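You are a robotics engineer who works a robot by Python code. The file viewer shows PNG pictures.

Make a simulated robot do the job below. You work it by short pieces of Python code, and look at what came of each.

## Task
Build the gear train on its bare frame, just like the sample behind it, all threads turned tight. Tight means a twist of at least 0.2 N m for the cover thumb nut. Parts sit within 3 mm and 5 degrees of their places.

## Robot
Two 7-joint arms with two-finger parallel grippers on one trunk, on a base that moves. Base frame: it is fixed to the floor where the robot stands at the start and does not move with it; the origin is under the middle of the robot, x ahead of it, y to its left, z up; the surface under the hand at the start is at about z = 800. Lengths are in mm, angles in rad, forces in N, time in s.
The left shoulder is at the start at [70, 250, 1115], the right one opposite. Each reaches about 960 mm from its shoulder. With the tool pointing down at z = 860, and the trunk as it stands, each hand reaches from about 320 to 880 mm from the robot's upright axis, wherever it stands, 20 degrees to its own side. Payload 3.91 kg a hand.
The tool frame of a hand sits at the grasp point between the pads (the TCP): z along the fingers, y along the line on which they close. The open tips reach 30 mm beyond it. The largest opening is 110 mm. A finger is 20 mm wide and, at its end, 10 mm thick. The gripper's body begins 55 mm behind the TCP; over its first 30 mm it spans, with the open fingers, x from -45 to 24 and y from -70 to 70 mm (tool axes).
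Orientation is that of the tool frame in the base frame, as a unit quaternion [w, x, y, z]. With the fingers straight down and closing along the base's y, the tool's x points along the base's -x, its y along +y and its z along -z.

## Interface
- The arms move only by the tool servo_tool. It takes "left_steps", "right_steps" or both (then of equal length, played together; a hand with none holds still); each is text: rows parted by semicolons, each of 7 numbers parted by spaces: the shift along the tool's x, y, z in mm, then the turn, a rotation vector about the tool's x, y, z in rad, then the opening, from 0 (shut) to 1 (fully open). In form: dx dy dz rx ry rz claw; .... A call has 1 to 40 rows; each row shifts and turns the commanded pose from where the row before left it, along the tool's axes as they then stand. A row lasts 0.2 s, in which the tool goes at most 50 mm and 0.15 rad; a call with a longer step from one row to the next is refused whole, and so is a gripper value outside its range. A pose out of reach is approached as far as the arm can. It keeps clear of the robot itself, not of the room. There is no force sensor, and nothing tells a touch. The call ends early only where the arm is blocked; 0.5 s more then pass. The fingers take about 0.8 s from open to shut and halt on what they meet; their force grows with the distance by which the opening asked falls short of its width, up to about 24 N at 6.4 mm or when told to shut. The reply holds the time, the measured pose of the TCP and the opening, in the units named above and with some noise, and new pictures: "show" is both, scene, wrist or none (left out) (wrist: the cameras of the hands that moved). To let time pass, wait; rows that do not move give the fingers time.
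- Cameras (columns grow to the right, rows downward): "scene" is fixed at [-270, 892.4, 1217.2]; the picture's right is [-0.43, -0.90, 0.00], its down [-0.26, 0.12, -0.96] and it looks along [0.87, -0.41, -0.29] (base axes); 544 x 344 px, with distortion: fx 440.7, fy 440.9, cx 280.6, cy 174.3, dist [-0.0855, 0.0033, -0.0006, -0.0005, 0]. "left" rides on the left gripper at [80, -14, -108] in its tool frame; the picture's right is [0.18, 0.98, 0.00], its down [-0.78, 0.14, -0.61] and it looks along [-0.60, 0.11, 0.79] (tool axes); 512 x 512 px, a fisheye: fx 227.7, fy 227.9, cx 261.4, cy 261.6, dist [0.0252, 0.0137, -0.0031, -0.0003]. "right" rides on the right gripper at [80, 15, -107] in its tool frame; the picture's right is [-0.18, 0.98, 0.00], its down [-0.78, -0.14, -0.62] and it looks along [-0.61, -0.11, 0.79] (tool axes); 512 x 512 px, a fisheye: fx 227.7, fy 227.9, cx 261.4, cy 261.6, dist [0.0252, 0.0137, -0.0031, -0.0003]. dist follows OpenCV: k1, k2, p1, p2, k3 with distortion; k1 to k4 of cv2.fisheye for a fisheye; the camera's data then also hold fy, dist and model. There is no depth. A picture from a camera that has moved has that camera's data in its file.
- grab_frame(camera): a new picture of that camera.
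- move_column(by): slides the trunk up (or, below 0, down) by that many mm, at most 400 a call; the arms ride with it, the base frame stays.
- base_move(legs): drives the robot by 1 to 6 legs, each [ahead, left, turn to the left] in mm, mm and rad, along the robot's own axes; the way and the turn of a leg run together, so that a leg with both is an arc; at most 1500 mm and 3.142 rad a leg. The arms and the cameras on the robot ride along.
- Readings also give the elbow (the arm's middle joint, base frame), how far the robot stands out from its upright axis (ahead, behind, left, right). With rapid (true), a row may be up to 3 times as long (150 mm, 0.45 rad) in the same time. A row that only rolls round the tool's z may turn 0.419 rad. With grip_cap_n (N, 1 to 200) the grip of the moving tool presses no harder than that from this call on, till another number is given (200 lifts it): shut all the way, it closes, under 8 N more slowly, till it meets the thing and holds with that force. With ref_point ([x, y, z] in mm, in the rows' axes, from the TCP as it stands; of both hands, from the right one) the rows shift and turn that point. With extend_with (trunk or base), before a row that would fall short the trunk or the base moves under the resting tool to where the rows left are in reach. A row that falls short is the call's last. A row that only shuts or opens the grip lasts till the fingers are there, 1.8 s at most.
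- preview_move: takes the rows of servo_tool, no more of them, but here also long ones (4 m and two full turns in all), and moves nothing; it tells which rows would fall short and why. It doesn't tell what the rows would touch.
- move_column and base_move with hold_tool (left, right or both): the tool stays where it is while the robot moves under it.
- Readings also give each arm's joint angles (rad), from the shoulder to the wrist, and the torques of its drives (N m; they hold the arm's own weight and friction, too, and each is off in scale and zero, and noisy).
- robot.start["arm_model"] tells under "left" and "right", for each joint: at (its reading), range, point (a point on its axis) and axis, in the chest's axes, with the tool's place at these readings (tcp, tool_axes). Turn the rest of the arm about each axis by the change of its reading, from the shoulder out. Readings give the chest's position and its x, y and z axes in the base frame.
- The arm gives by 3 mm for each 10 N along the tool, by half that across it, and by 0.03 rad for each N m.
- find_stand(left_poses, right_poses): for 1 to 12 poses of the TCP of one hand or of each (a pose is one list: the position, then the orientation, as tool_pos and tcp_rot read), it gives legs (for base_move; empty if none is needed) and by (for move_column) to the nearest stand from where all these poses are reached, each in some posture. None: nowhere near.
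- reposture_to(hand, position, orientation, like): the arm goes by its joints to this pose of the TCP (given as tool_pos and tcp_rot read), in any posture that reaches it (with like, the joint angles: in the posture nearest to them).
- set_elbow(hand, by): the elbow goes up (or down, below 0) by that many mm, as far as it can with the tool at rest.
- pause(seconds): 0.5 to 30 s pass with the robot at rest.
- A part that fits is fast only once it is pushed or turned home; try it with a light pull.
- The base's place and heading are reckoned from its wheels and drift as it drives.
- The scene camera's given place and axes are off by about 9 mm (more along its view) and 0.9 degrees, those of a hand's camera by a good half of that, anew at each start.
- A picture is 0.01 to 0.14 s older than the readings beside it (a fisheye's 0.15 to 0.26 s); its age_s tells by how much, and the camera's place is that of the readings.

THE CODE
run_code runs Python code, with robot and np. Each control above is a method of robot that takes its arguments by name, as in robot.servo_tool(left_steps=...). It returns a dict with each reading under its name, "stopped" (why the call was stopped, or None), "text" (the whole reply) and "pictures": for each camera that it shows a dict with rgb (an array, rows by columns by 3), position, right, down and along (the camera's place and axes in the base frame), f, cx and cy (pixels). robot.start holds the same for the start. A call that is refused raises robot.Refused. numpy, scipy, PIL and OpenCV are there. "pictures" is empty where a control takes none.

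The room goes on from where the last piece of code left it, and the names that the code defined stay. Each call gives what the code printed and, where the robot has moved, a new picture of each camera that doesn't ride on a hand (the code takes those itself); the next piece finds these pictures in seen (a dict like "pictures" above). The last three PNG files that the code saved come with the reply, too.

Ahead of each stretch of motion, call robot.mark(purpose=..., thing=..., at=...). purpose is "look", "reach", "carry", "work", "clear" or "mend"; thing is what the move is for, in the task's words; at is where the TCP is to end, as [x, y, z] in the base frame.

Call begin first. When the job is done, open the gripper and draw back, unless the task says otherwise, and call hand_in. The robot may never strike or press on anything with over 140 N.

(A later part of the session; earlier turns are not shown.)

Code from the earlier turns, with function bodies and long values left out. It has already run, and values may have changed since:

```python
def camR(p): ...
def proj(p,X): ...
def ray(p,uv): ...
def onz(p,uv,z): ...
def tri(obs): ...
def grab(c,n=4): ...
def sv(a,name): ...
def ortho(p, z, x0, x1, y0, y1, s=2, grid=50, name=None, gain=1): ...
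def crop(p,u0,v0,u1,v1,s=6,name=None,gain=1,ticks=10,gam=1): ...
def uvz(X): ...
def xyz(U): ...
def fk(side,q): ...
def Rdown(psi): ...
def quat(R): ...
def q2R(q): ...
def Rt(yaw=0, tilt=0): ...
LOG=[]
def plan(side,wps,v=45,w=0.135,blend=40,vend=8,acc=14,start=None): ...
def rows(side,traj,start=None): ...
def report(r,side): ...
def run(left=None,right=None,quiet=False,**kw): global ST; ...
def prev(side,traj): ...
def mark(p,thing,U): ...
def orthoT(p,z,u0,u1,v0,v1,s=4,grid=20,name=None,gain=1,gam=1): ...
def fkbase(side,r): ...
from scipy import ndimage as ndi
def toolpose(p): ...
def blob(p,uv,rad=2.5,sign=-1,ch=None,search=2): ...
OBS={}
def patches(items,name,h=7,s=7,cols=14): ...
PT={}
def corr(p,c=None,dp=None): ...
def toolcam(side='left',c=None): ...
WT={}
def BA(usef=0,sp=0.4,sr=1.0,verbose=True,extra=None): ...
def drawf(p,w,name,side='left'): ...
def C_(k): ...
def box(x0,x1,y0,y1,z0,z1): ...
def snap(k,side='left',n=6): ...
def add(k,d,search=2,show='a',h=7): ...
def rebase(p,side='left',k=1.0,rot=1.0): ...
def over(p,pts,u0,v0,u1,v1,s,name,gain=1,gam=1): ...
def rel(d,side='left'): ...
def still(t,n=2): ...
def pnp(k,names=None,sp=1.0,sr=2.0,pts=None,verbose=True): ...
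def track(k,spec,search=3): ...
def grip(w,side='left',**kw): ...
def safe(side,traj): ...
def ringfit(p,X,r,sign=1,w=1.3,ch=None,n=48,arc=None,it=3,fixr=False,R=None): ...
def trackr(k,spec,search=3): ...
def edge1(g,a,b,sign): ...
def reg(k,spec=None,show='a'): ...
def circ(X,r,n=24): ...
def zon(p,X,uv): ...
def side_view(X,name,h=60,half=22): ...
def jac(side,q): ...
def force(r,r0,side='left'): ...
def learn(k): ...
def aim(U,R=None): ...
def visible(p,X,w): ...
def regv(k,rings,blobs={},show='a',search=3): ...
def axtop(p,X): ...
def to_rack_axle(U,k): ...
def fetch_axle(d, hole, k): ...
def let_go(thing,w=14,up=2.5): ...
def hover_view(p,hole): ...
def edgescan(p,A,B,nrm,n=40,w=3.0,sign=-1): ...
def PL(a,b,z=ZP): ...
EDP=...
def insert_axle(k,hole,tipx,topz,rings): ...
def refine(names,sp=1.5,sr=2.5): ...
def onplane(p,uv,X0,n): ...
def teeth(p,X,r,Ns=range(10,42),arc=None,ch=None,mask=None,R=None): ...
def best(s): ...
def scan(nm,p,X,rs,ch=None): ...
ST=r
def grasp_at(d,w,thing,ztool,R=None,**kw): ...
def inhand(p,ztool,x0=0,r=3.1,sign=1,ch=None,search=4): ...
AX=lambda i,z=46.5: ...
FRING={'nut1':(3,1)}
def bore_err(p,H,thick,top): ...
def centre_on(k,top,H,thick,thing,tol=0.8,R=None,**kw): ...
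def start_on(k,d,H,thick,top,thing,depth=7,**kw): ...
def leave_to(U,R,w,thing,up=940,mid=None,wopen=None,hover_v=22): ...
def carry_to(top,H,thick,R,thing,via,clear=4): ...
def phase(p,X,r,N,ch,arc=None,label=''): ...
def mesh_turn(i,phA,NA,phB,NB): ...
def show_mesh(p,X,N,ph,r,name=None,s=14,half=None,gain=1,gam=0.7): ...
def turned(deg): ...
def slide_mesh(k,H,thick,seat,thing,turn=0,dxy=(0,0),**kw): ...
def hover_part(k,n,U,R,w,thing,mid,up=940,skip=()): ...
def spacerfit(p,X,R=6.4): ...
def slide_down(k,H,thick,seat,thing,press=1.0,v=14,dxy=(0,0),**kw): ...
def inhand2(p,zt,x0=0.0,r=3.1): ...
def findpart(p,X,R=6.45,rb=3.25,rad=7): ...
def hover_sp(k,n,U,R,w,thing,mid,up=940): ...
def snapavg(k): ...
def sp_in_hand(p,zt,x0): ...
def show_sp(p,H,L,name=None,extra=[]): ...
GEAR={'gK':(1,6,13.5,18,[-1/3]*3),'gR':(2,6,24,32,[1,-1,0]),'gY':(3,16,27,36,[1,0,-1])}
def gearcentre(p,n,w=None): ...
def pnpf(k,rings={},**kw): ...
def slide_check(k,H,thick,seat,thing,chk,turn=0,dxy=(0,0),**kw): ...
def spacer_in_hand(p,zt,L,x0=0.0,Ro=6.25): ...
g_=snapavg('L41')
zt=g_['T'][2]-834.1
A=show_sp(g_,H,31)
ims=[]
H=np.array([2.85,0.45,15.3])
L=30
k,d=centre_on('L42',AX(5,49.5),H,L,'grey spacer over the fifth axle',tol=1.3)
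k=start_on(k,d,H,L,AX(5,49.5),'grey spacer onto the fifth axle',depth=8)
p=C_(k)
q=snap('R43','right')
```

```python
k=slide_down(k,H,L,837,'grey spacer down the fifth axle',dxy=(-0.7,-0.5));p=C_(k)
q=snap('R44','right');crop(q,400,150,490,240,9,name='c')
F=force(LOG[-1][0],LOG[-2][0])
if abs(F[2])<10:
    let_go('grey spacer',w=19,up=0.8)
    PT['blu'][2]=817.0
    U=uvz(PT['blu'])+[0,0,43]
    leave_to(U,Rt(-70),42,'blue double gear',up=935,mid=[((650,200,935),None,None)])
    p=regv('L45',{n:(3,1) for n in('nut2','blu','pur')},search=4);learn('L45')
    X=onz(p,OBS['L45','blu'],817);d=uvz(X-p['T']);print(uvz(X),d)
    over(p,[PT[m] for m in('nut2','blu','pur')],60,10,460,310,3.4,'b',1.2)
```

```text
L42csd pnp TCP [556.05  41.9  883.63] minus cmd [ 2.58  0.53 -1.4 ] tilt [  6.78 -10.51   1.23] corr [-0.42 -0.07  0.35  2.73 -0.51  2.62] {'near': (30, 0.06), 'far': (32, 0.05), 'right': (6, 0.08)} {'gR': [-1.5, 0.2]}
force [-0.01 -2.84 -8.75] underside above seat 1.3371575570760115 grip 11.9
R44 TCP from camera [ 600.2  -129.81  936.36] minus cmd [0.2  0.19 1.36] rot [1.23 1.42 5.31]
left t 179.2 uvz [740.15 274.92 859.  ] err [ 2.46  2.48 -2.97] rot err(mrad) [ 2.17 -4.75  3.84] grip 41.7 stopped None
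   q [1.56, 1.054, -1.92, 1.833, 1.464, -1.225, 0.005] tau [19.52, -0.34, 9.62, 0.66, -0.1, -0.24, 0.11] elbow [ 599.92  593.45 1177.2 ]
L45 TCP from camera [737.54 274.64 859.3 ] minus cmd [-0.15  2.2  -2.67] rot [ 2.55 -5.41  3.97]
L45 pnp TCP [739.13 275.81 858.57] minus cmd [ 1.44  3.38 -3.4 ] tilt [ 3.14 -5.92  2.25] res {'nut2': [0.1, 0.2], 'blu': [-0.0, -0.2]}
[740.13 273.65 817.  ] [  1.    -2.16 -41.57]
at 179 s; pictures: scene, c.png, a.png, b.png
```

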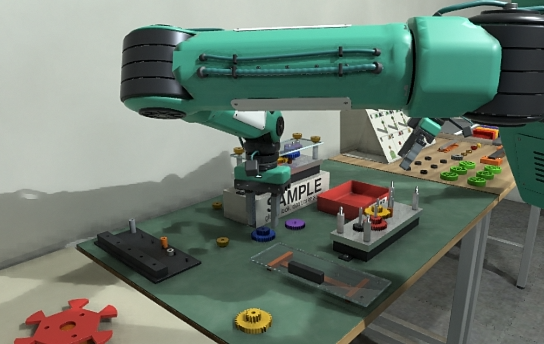

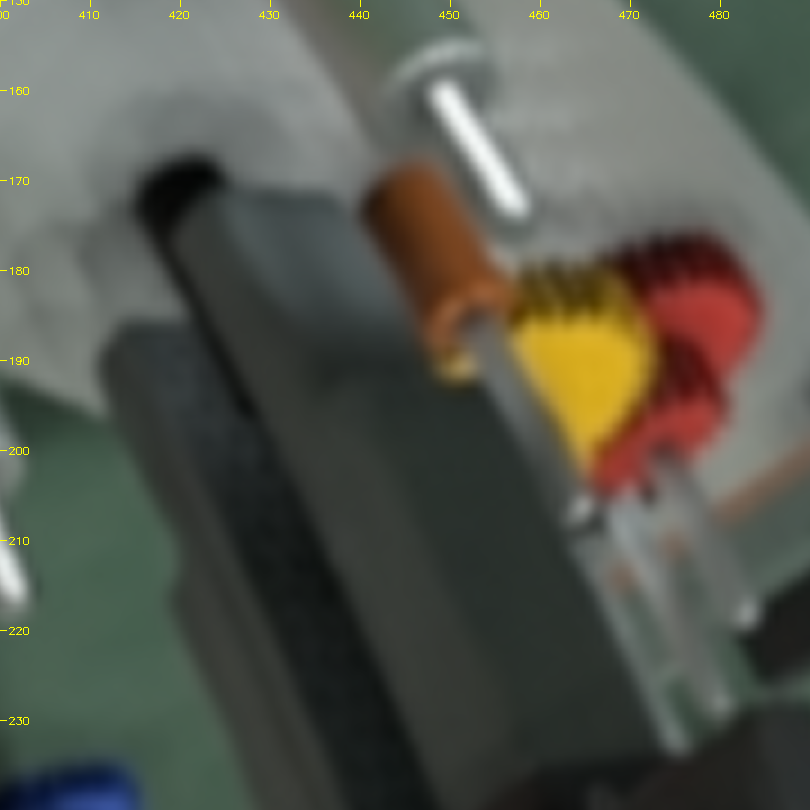

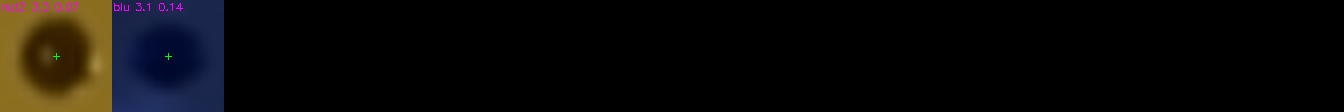

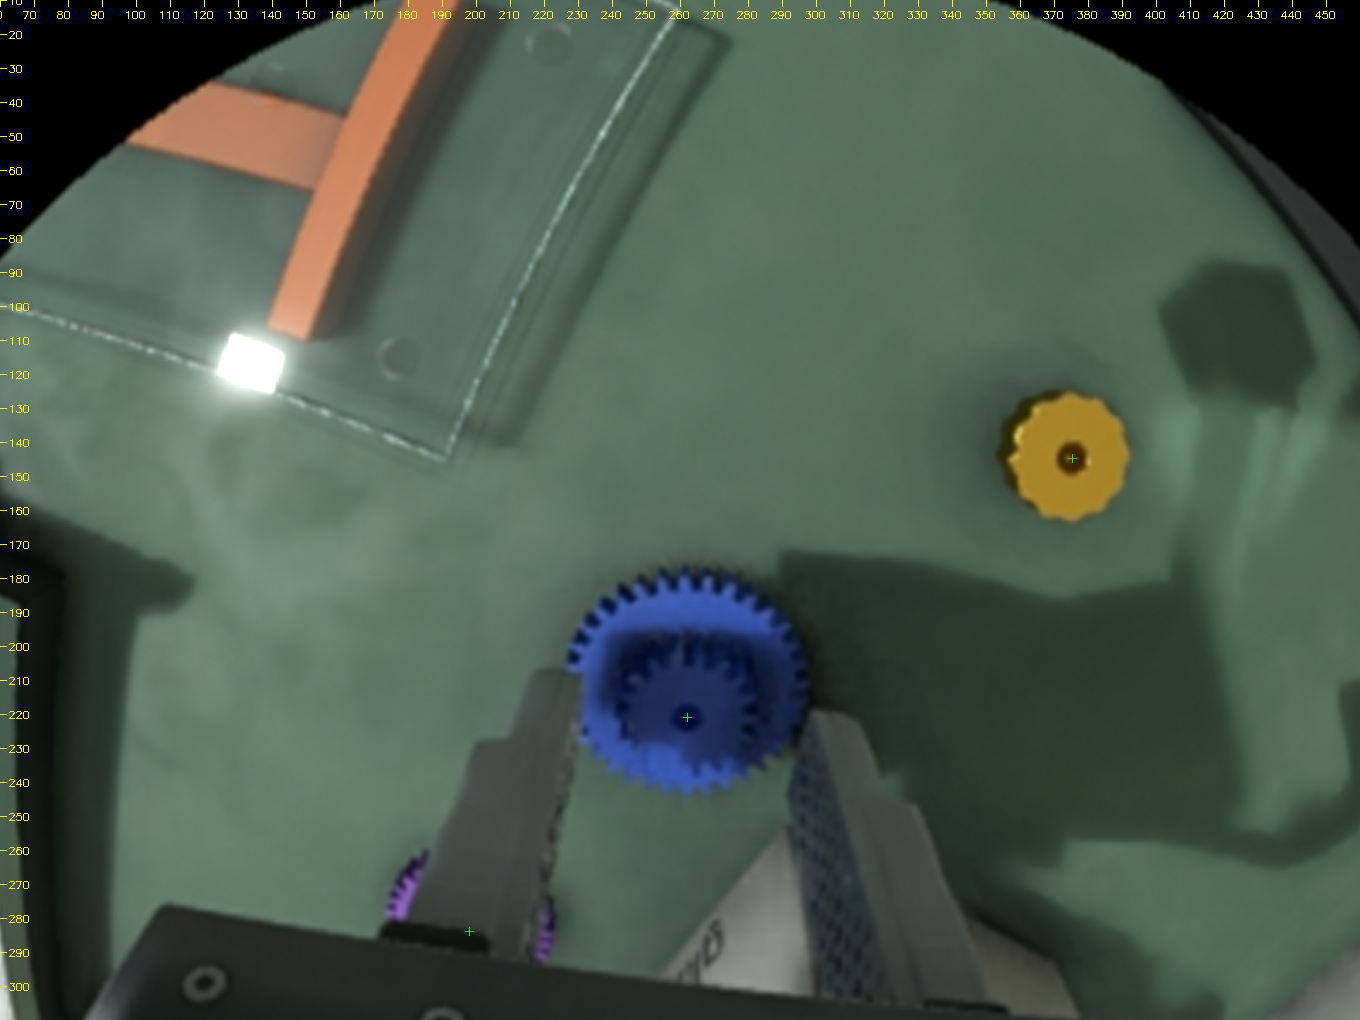

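```python
grasp_at(d-uvz(p['R']@[0,0.45,0]),38,'blue double gear',22)
g_=regv('L46',{n:(3,1) for n in('nut2',)},show=None);zt=0.5*(g_['T'][2]+ST['left_tool_pos'][2])-817.0;print('top at tool z',zt);H=inhand2(g_,zt)
GL=['gK']
carry_to(AX(4,49.5),H,20.3,Rt(-90),'blue double gear to the fourth axle',[(705,262,925),(620,160,0)])
p=pnpf('L47',FRING);learn('L47');H=inhand2(p,zt,H[0])
print('bore to axle',bore_err(p,H,20.3,AX(4,49.5)))
over(p,[circ(p['T']+p['R']@H,3.1)]+[AX(i) for i in range(1,6)]+[np.linspace(a,b,40) for a,b,n in EDP.values()],150,0,400,300,4.2,'a',1.2)
Yc,_=gearcentre(p,'gY');print('yellow centre',uvz(Yc-AX(3,16)));Yp=Yc+[0,0,13.5]
ph36=phase(p,Yc,27,36,[1,0,-1],None,'yellow wheel');phA=phase(p,Yp,10.5,14,[1,0,0],None,'yellow pinion')
GB=p['T']+p['R']@(H+[0,0,20]);phB=phase(p,GB,25.5,34,[-1,0,0],(55,125),'blue');phase(p,GB+[0,0,9.5],25.5,34,[0,0,1],(50,130),'blue top');print('turn by',mesh_turn(3,phA,14,phB,34))
sv(np.hstack([show_mesh(p,Yp,14,phA,11.5),show_mesh(p,GB,34,phB,26.5)]),'b')
```

```text
left t 180.6 uvz [741.36 272.28 839.2 ] err [ 3.09  2.16 -3.2 ] rot err(mrad) [ 0.82 -3.28  3.84] grip 28.3 stopped None
   q [1.553, 1.03, -1.955, 1.81, 1.459, -1.183, 0.009] tau [19.66, 0.19, 9.23, 1.12, -0.12, -0.18, 0.08] elbow [ 605.28  588.59 1171.6 ]
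L46 TCP from camera [740.56 270.44 839.36] minus cmd [ 2.29  0.32 -3.04] rot [ 4.49 -5.23  1.7 ]
L46 pnp TCP [740.23 271.15 839.33] minus cmd [ 1.96  1.03 -3.07] tilt [ 4.55 -5.19  1.91] res {'nut2': [0.0, -0.0]}
top at tool z 22.26353923919146
in hand [ 2.37  0.56 22.27] r 3.05 rms 0.12 ok
left t 184.0 uvz [540.71  77.22 934.4 ] err [ 3.47  2.29 -2.58] rot err(mrad) [ 5.46 -7.41  5.06] grip 28.3 stopped None
   q [1.663, 0.574, -1.847, 2.135, 1.511, -1.339, 0.412] tau [21.76, -0.25, 9.06, 0.46, -0.03, -0.12, 0.03] elbow [ 663.95  416.13 1212.1 ]
L47 pnp TCP [539.46  75.99 933.31] minus cmd [ 2.22  1.06 -3.67] tilt [ 3.49 -7.25  5.45] corr [-0.1  -0.38 -0.38 -1.8   0.29  3.44] {'near': (30, 0.12), 'far': (32, 0.06), 'right': (10, 0.2), 'left': (12, 0.15)} {'nut1': [0.1, 0.1], 'gK': [0.2, 0.0]}
in hand [ 2.33  0.52 22.26] r 3.10 rms 0.08 ok
bore to axle [ 0.03 -0.72 -4.21]
yellow centre [-0.34 -0.34  0.  ]
  yellow wheel N=36 amp 13.9 phase -3.41 (pitch 10.00)
  yellow pinion N=14 amp 3.9 phase -12.08 (pitch 25.71)
  blue N=34 amp 28.2 phase -4.23 (pitch 10.59)
  blue top N=34 amp 7.7 phase -4.18 (pitch 10.59)
turn by -0.31454512925813605
at 184 s; pictures: scene, a.png, b.png
```

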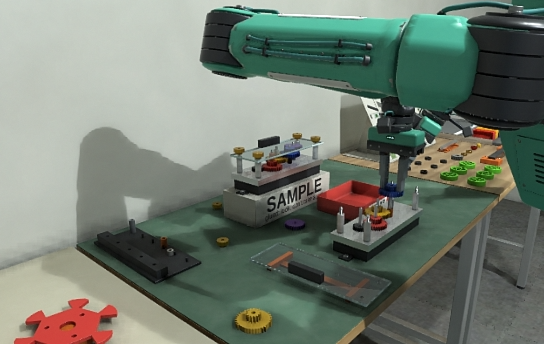

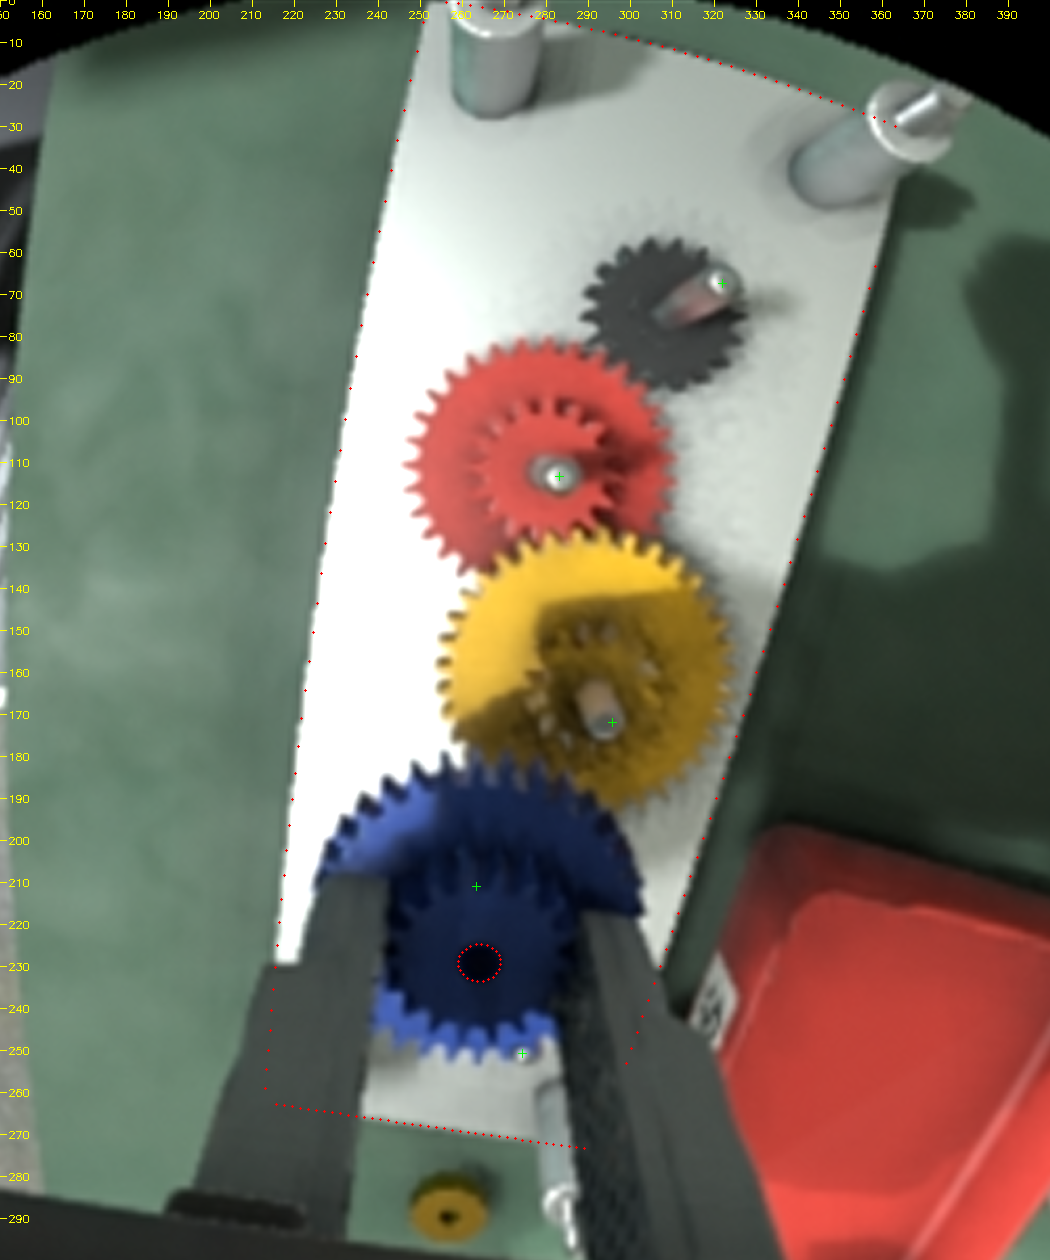

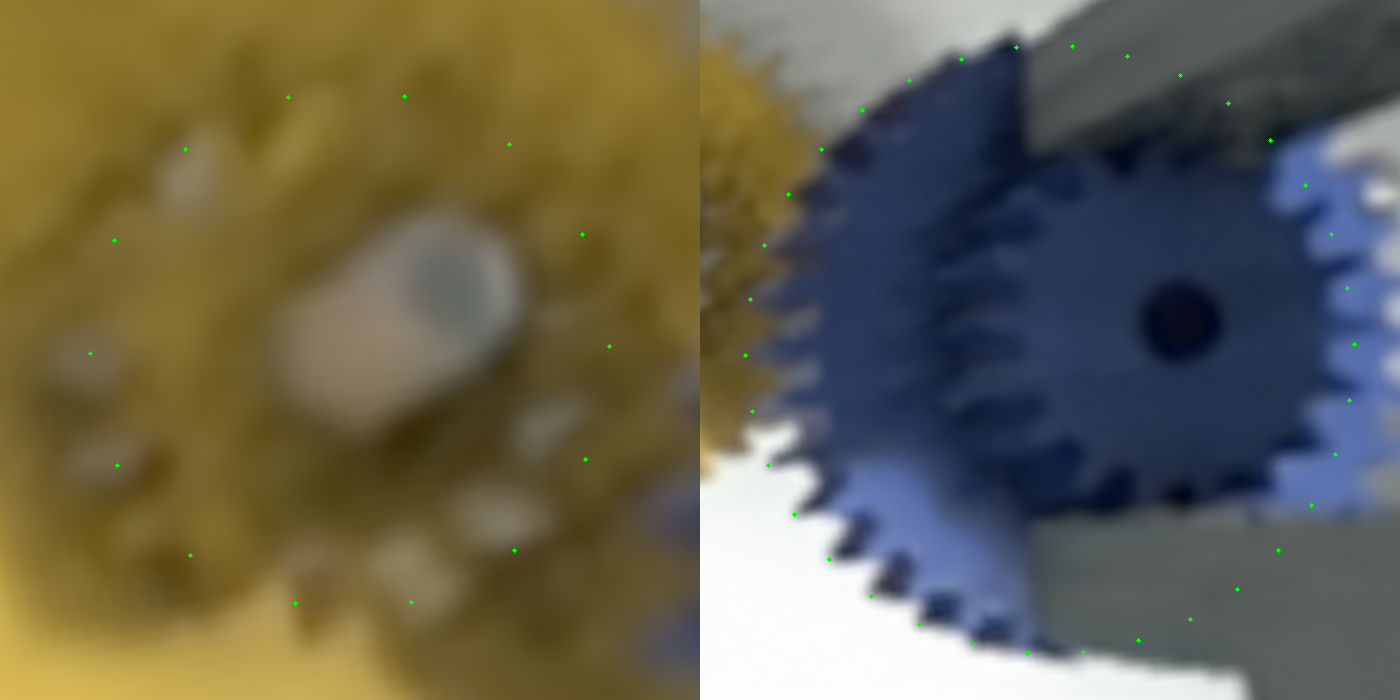

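```python
p2=C_('L42');Y2,_=gearcentre(p2,'gY');print(uvz(Y2-AX(3,16)))
phase(p2,Y2,27,36,[1,0,-1],None,'yellow wheel');phA=phase(p2,Y2+[0,0,13.5],10.5,14,[1,0,0],None,'yellow pinion')
p3=C_('L39ccsmd');phase(p3,Y2+[0,0,13.5],10.5,14,[1,0,-1.5],None,'yellow pinion close')
print(mesh_turn(3,phA,14,phB,34),mesh_turn(3,3.2,14,phB,34))
sv(np.hstack([show_mesh(p2,Y2+[0,0,13.5],14,phA,11.5),show_mesh(p3,Y2+[0,0,13.5],14,phA,11.5)]),'b')
```

```text
[-0.18 -0.08  0.  ]
  yellow wheel N=36 amp 27.3 phase -3.43 (pitch 10.00)
  yellow pinion N=14 amp 22.8 phase 3.72 (pitch 25.71)
  yellow pinion close N=14 amp 4.0 phase 5.77 (pitch 25.71)
3.765669919973352 3.981766511227796
at 184 s; pictures: b.png
```

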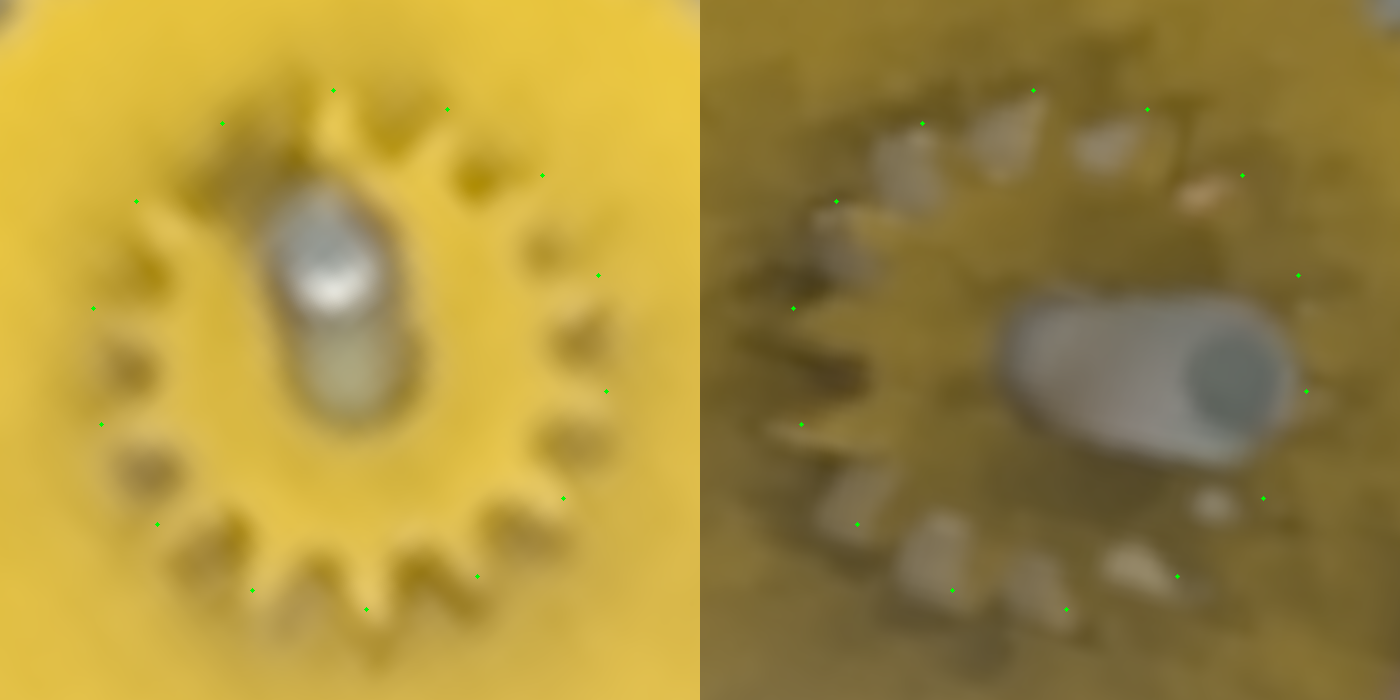

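```python
k,d=centre_on('L47',AX(4,49.5),H,20.3,'blue double gear over the fourth axle',R=turned(3.8),tol=1.3)
k=start_on(k,d,H,20.3,AX(4,49.5),'blue double gear onto the fourth axle',depth=9);p=C_(k)
GB=p['T']+p['R']@(H+[0,0,20]);phB=phase(p,GB,25.5,34,[-1,0,0],(55,125),'blue');t=mesh_turn(3,3.6,14,phB,34);print('turn by',t)
over(p,[circ(p['T']+p['R']@H,3.1)]+[AX(i) for i in range(1,6)],200,130,330,270,6,'a',1.5);
```

```text
bore to top [ 0.03 -0.72 -4.21]
L47c pnp TCP [540.74  75.7  930.38] minus cmd [ 3.47  1.49 -3.89] tilt [ 5.22 -4.7   1.08] corr [-0.28  1.01  0.79 -0.1   0.84  3.  ] {'near': (30, 0.1), 'far': (31, 0.09), 'right': (8, 0.24), 'left': (12, 0.07)} {'nut1': [-0.0, 0.1], 'gK': [0.2, 0.0]}
bore to top [-1.01 -0.52 -1.28]
L47cs pnp TCP [539.91  75.1  920.27] minus cmd [ 3.65  1.41 -3.72] tilt [ 4.97 -6.45  0.26] corr [-0.08  1.23  0.09  0.67  0.72  1.95] {'near': (29, 0.11), 'far': (31, 0.06), 'right': (10, 0.15)} {'gK': [0.3, -0.0]}
force [-0.56  0.02  0.54] bore to top [-0.25  0.09  8.83]
  blue N=34 amp 8.5 phase -0.80 (pitch 10.59)
turn by 0.3925427361207709
at 186 s; pictures: scene, a.png
```

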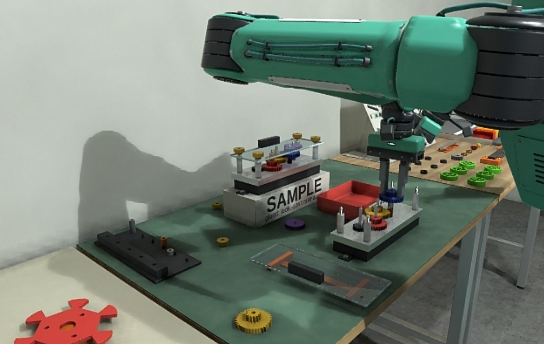

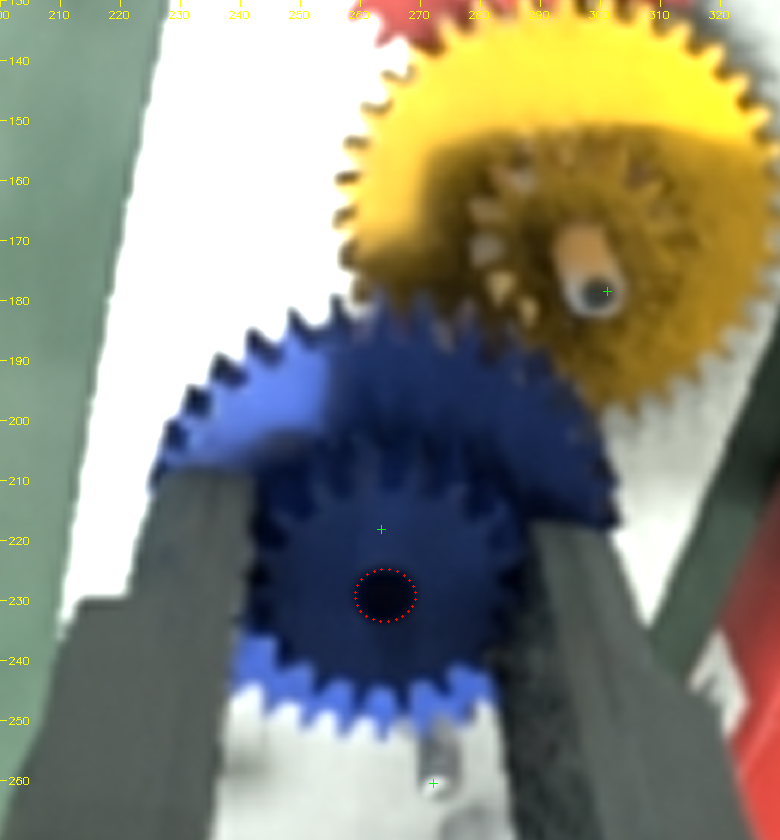

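```python
k=slide_mesh(k,H,20.3,857.5,'blue double gear down into mesh',turn=0.3,dxy=(-0.2,0));p=C_(k)
over(p,[circ(p['T']+p['R']@H,3.1)]+[AX(i) for i in range(1,6)],200,130,340,280,6,'a',1.5)
q=snap('R48','right');crop(q,400,150,490,240,9,name='c');
```

```text
L47csm pnp TCP [538.74  75.97 908.52] minus cmd [ 2.68  2.27 -1.26] tilt [ 6.07 -4.61  3.32] corr [0.15 1.81 2.97 1.71 1.22 2.12] {'near': (27, 0.05), 'far': (30, 0.06), 'right': (10, 0.29)} {'gK': [0.5, -0.0]}
force [ 0.05 -0.07 -1.37] gap 8.458265593927763
R48 TCP from camera [ 600.55 -130.19  936.33] minus cmd [ 0.55 -0.19  1.33] rot [1.61 1.82 5.23]
at 187 s; pictures: scene, a.png, c.png
```

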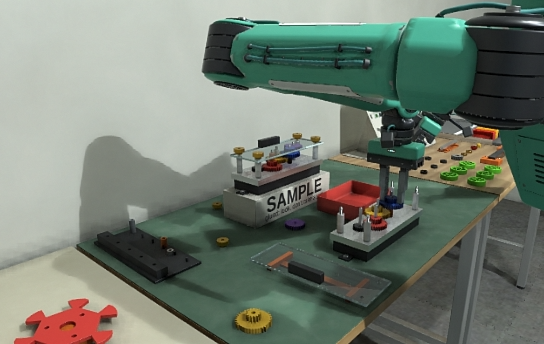

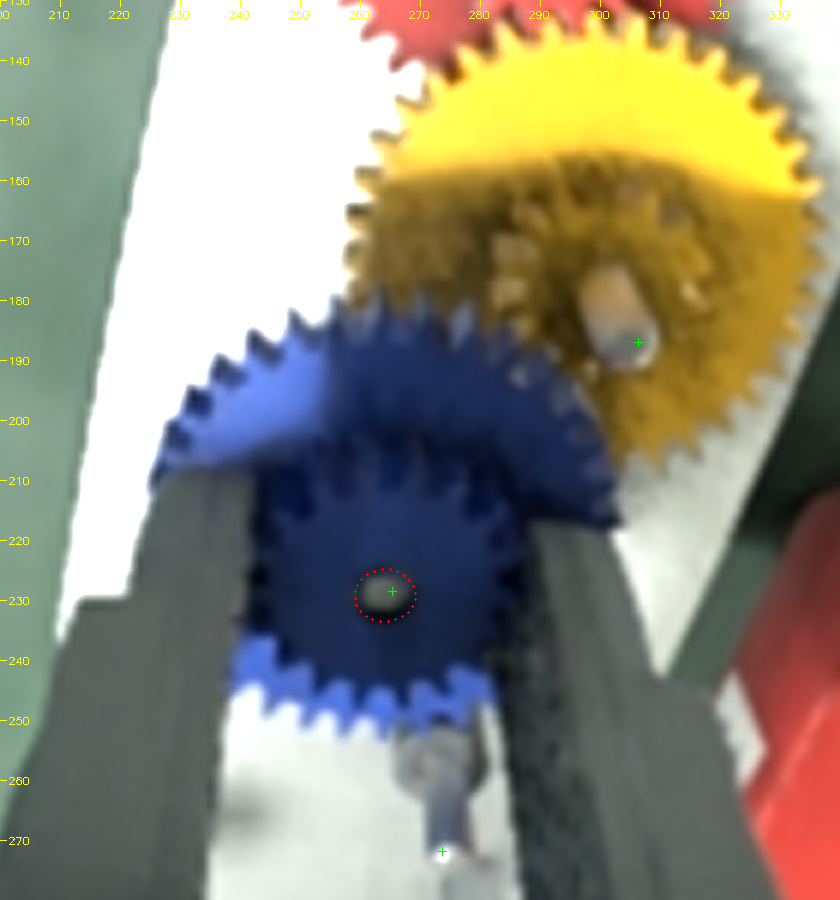

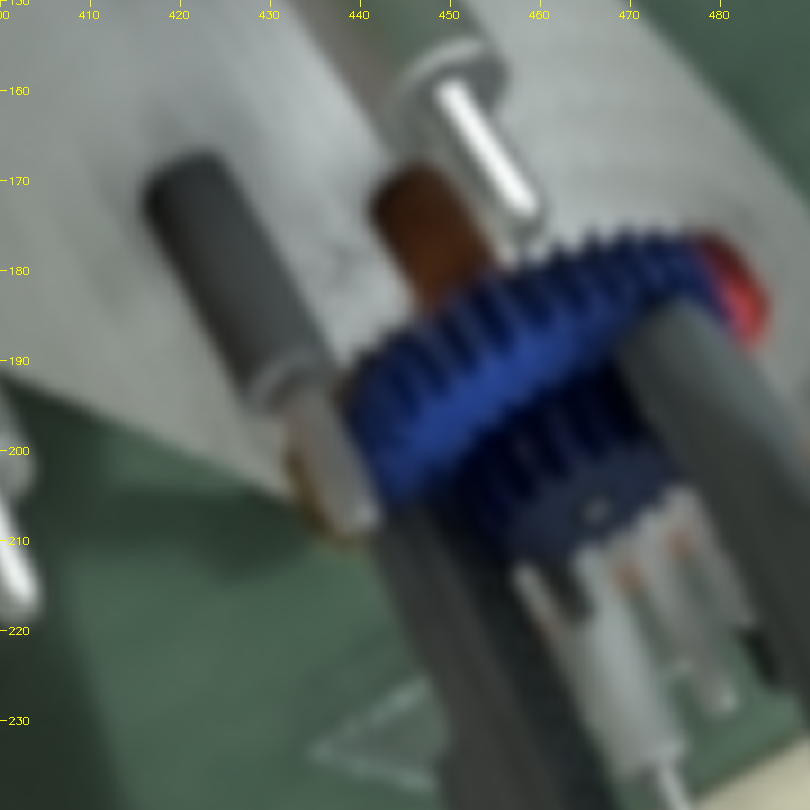

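```python
r0=LOG[-2][0]
r=run(left=still(plan('left',[(rel([0.2,-0.2,-4.5]),None,None)],v=3,vend=3),1))
p=pnpf('L49',FRING);F=force(r,r0);gap=(p['T']+p['R']@(H+[0,0,20.3]))[2]-857.5;print(F,gap)
k='L49'
if F[2]>-7 and gap<5.5: k=slide_down(k,H,20.3,857.5,'blue double gear down into mesh',v=4)
p=C_(k);over(p,[circ(p['T']+p['R']@H,3.1)]+[AX(i) for i in range(1,6)],200,130,340,280,6,'a',1.5)
q=snap('R49','right');crop(q,400,150,490,240,9,name='c');
```

```text
left t 187.8 uvz [539.68  75.93 901.8 ] err [ 3.42  2.44 -3.48] rot err(mrad) [ 4.78 -5.41  3.47] grip 28.3 stopped None
   q [1.606, 0.56, -1.874, 2.115, 1.442, -1.312, 0.494] tau [21.99, 0.21, 9.19, 1.27, 0.04, -0.07, 0.03] elbow [ 661.3   411.52 1189.5 ]
L49 pnp TCP [538.84  75.34 901.61] minus cmd [ 2.59  1.85 -3.68] tilt [ 6.3  -4.25  3.52] corr [ 0.08  1.48 -0.59  0.19  0.6   1.78] {'near': (26, 0.09), 'far': (30, 0.06), 'right': (10, 0.12)} {'gK': [0.3, -0.0]}
[-0.53  0.25  0.43] 1.544623793643268
L49d pnp TCP [538.85  75.61 899.66] minus cmd [ 2.6   2.11 -3.07] tilt [ 6.56 -5.41  4.48] corr [-0.47  1.86  0.83  0.56  0.77  2.19] {'near': (26, 0.08), 'far': (29, 0.07), 'right': (10, 0.12)} {'gK': [0.4, 0.0]}
force [-0.37 -0.6  -1.43] underside above seat -0.39523703240058694 grip 28.3
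R49 TCP from camera [ 600.6  -130.1   936.34] minus cmd [ 0.6  -0.1   1.34] rot [1.6  1.78 5.24]
at 189 s; pictures: scene, a.png, c.png
```

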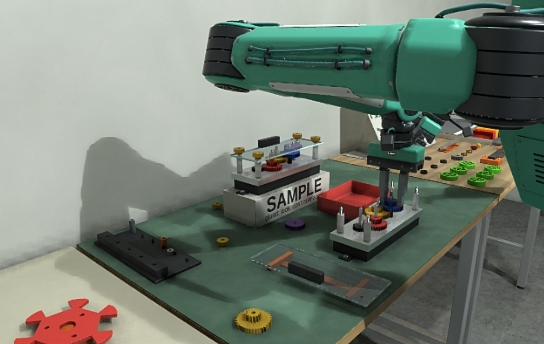

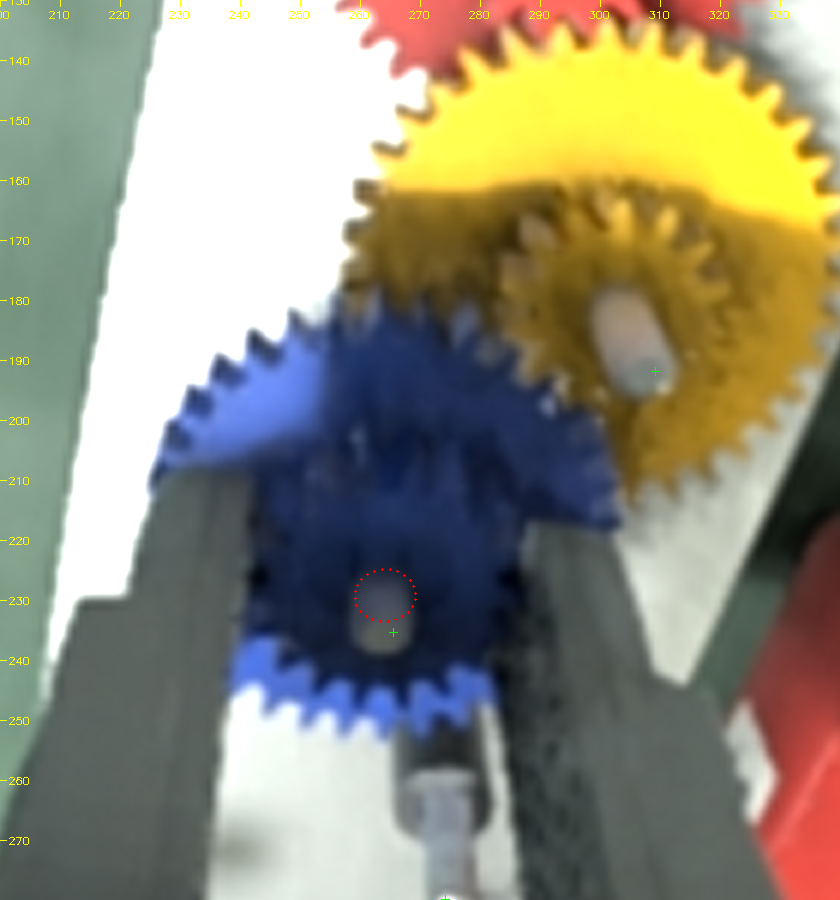

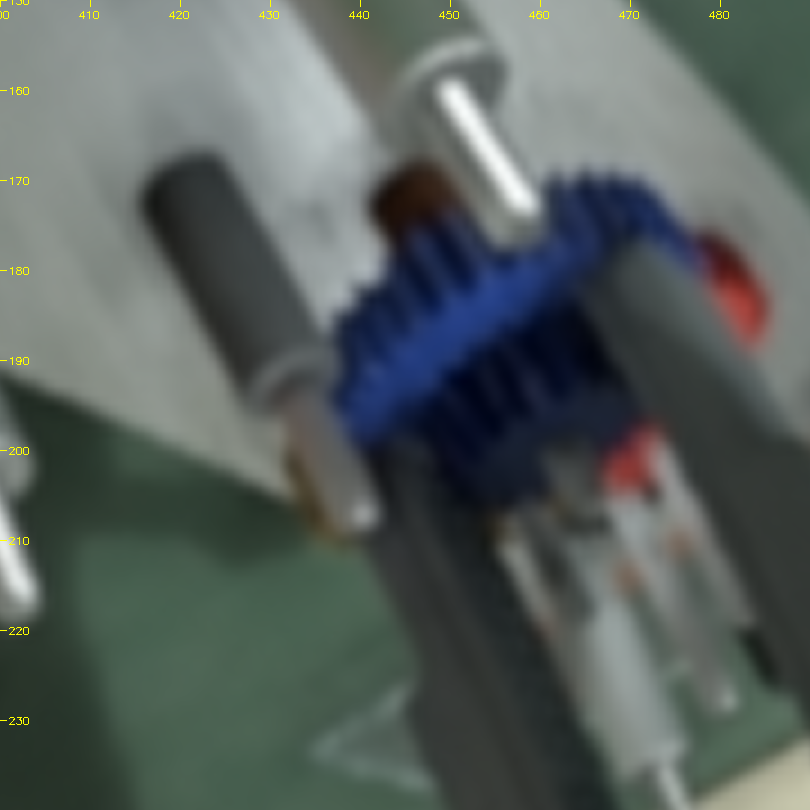

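```python
let_go('blue double gear',w=36,up=0.5)
U=uvz(PT['pur'])+[0,0,44]
leave_to(U,Rt(-8),62,'purple gear',up=932,mid=[((640,130,932),Rt(-40),50)])
p=regv('L50',{n:(3,1) for n in('nut2','pur')},search=4);learn('L50')
X=onz(p,OBS['L50','pur'],807.0);d=uvz(X-p['T']);print(uvz(X),d)
over(p,[PT[m] for m in('nut2','pur')],0,0,512,310,2.7,'b',1.2);
q=snap('R50','right');crop(q,400,150,490,240,9,name='c');
```

```text
left t 193.5 uvz [726.8  185.83 849.4 ] err [ 5.17  3.81 -4.37] rot err(mrad) [ 7.52 -2.38  8.07] grip 61.4 stopped None
   q [1.525, 0.852, -1.892, 1.78, 1.463, -1.232, 1.241] tau [22.33, 0.52, 9.65, 0.52, -0.1, -0.13, 0.04] elbow [ 633.66  524.01 1168.6 ]
L50 TCP from camera [725.66 184.57 848.81] minus cmd [ 4.02  2.56 -4.96] rot [ 5.09 -1.47  5.54]
L50 pnp TCP [724.69 184.4  849.81] minus cmd [ 3.06  2.38 -3.97] tilt [ 6.25 -1.66  5.33] res {'nut2': [0.1, 0.1], 'pur': [-0.0, -0.1]}
[724.   182.91 807.  ] [ -0.7   -1.49 -42.81]
R50 TCP from camera [ 602.45 -127.95  937.01] minus cmd [2.45 2.05 2.01] rot [1.01 2.68 4.94]
at 193 s; pictures: scene, a.png, b.png, c.png
```

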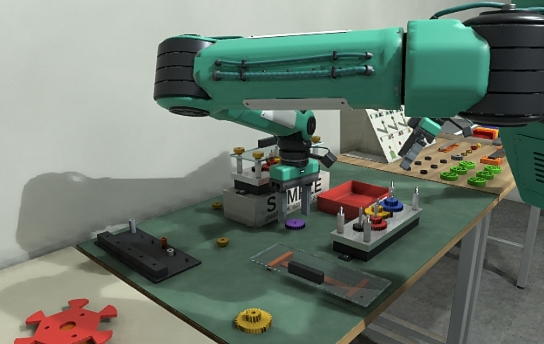

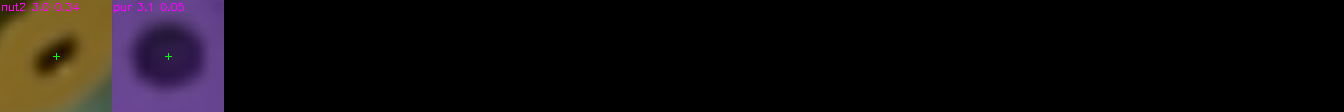

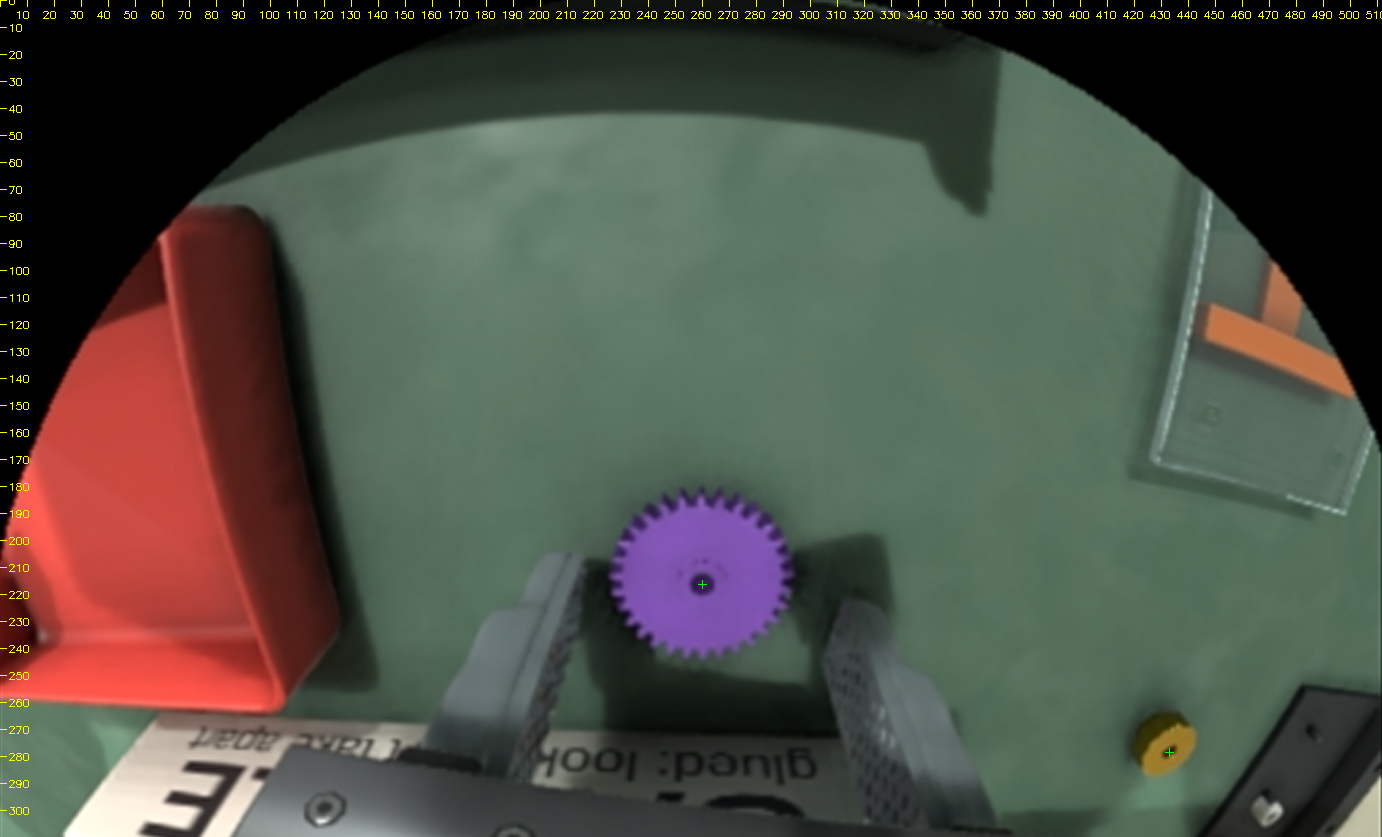

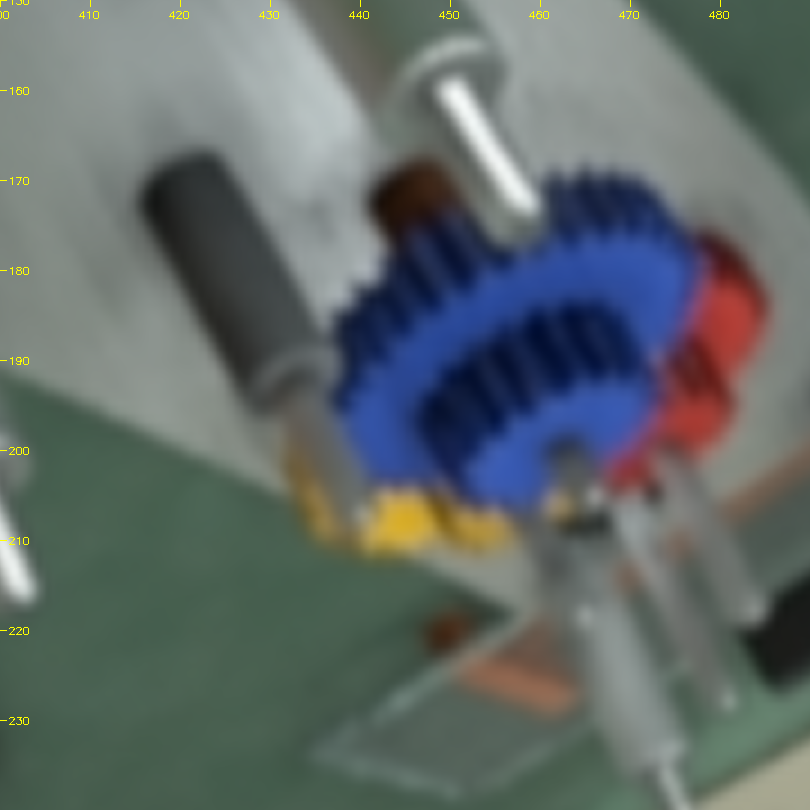

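```python
grasp_at(d-uvz(p['R']@[0,0.45,0]),57,'purple gear',22.8)
g_=snapavg('L51');zt=g_['T'][2]-807.0;print('top at tool z',zt);H=inhand2(g_,zt)
carry_to(AX(5,49.5),H,10,Rt(-68),'purple gear to the fifth axle',[(700,170,915),(630,105,0,Rt(-45))])
GL=['gK']
p=pnpf('L52',FRING);learn('L52');H=inhand2(p,zt,H[0])
print('bore to axle',bore_err(p,H,10,AX(5,49.5)))
over(p,[circ(p['T']+p['R']@H,3.1)]+[AX(i) for i in range(1,6)]+[np.linspace(a,b,40) for a,b,n in EDP.values()],150,0,440,300,4.2,'a',1.2)
GEAR['gB']=(4,26,25.5,34,[-1,0,1]);Bc,_=gearcentre(p,'gB');print('blue centre',uvz(Bc-AX(4,26)));Bp=Bc+[0,0,14]
phase(p,Bc,25.5,34,[-1,0,1],None,'blue wheel');phA=phase(p,Bp,13.5,18,[0,0,1],None,'blue pinion')
GB=p['T']+p['R']@(H+[0,0,1]);phB=phase(p,GB,22.5,30,[0.5,-1,0.5],(260,325),'purple far');phase(p,GB,22.5,30,[0,0,1],(80,145),'purple near top');phase(p,GB+[0,0,-9],22.5,30,[0.5,-1,0.5],(80,145),'purple near bottom');print('turn by',mesh_turn(4,phA,18,phB,30))
sv(np.hstack([show_mesh(p,Bp,18,phA,14.5),show_mesh(p,GB,30,phB,23.5)]),'b')
```

```text
left t 195.6 uvz [724.01 182.6  831.7 ] err [ 3.13  2.52 -2.06] rot err(mrad) [ 0.63 -4.54  6.11] grip 46.5 stopped None
   q [1.524, 0.834, -1.929, 1.768, 1.454, -1.187, 1.25] tau [21.92, 0.84, 9.46, 0.87, -0.11, -0.17, 0.05] elbow [ 640.08  518.33 1161.9 ]
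L51 TCP from camera [725.05 181.23 830.9 ] minus cmd [ 4.17  1.15 -2.86] rot [-1.76 -5.3   4.22]
top at tool z 24.301572348137825
in hand [-0.18  0.55 24.3 ] r 3.05 rms 0.09 ok
left t 198.7 uvz [557.78  45.49 924.7 ] err [ 4.39  0.42 -4.05] rot err(mrad) [ 6.46 -6.93  1.26] grip 46.5 stopped None
   q [1.634, 0.51, -1.836, 2.023, 1.515, -1.337, 0.75] tau [22.9, 0.11, 9.79, 0.57, -0.11, -0.19, 0.09] elbow [ 666.5  388.7 1205.1]
L52 pnp TCP [557.55  44.53 924.49] minus cmd [ 4.16 -0.54 -4.25] tilt [ 7.86 -5.7   2.01] corr [0.09 0.04 0.58 2.81 0.48 1.31] {'near': (33, 0.06), 'far': (32, 0.05)} 
in hand [-0.5  0.6 24.3] r 2.82 rms 0.20 ok
bore to axle [-3.02  0.08 -3.62]
blue centre [-1.8   1.27  0.  ]
  blue wheel N=34 amp 11.7 phase 4.01 (pitch 10.59)
  blue pinion N=18 amp 10.6 phase 4.11 (pitch 20.00)
  purple far N=30 amp 4.4 phase 2.53 (pitch 12.00)
  purple near top N=30 amp 22.0 phase 3.21 (pitch 12.00)
  purple near bottom N=30 amp 6.0 phase 3.00 (pitch 12.00)
turn by 4.439490744976049
at 199 s; pictures: scene, a.png, b.png
```

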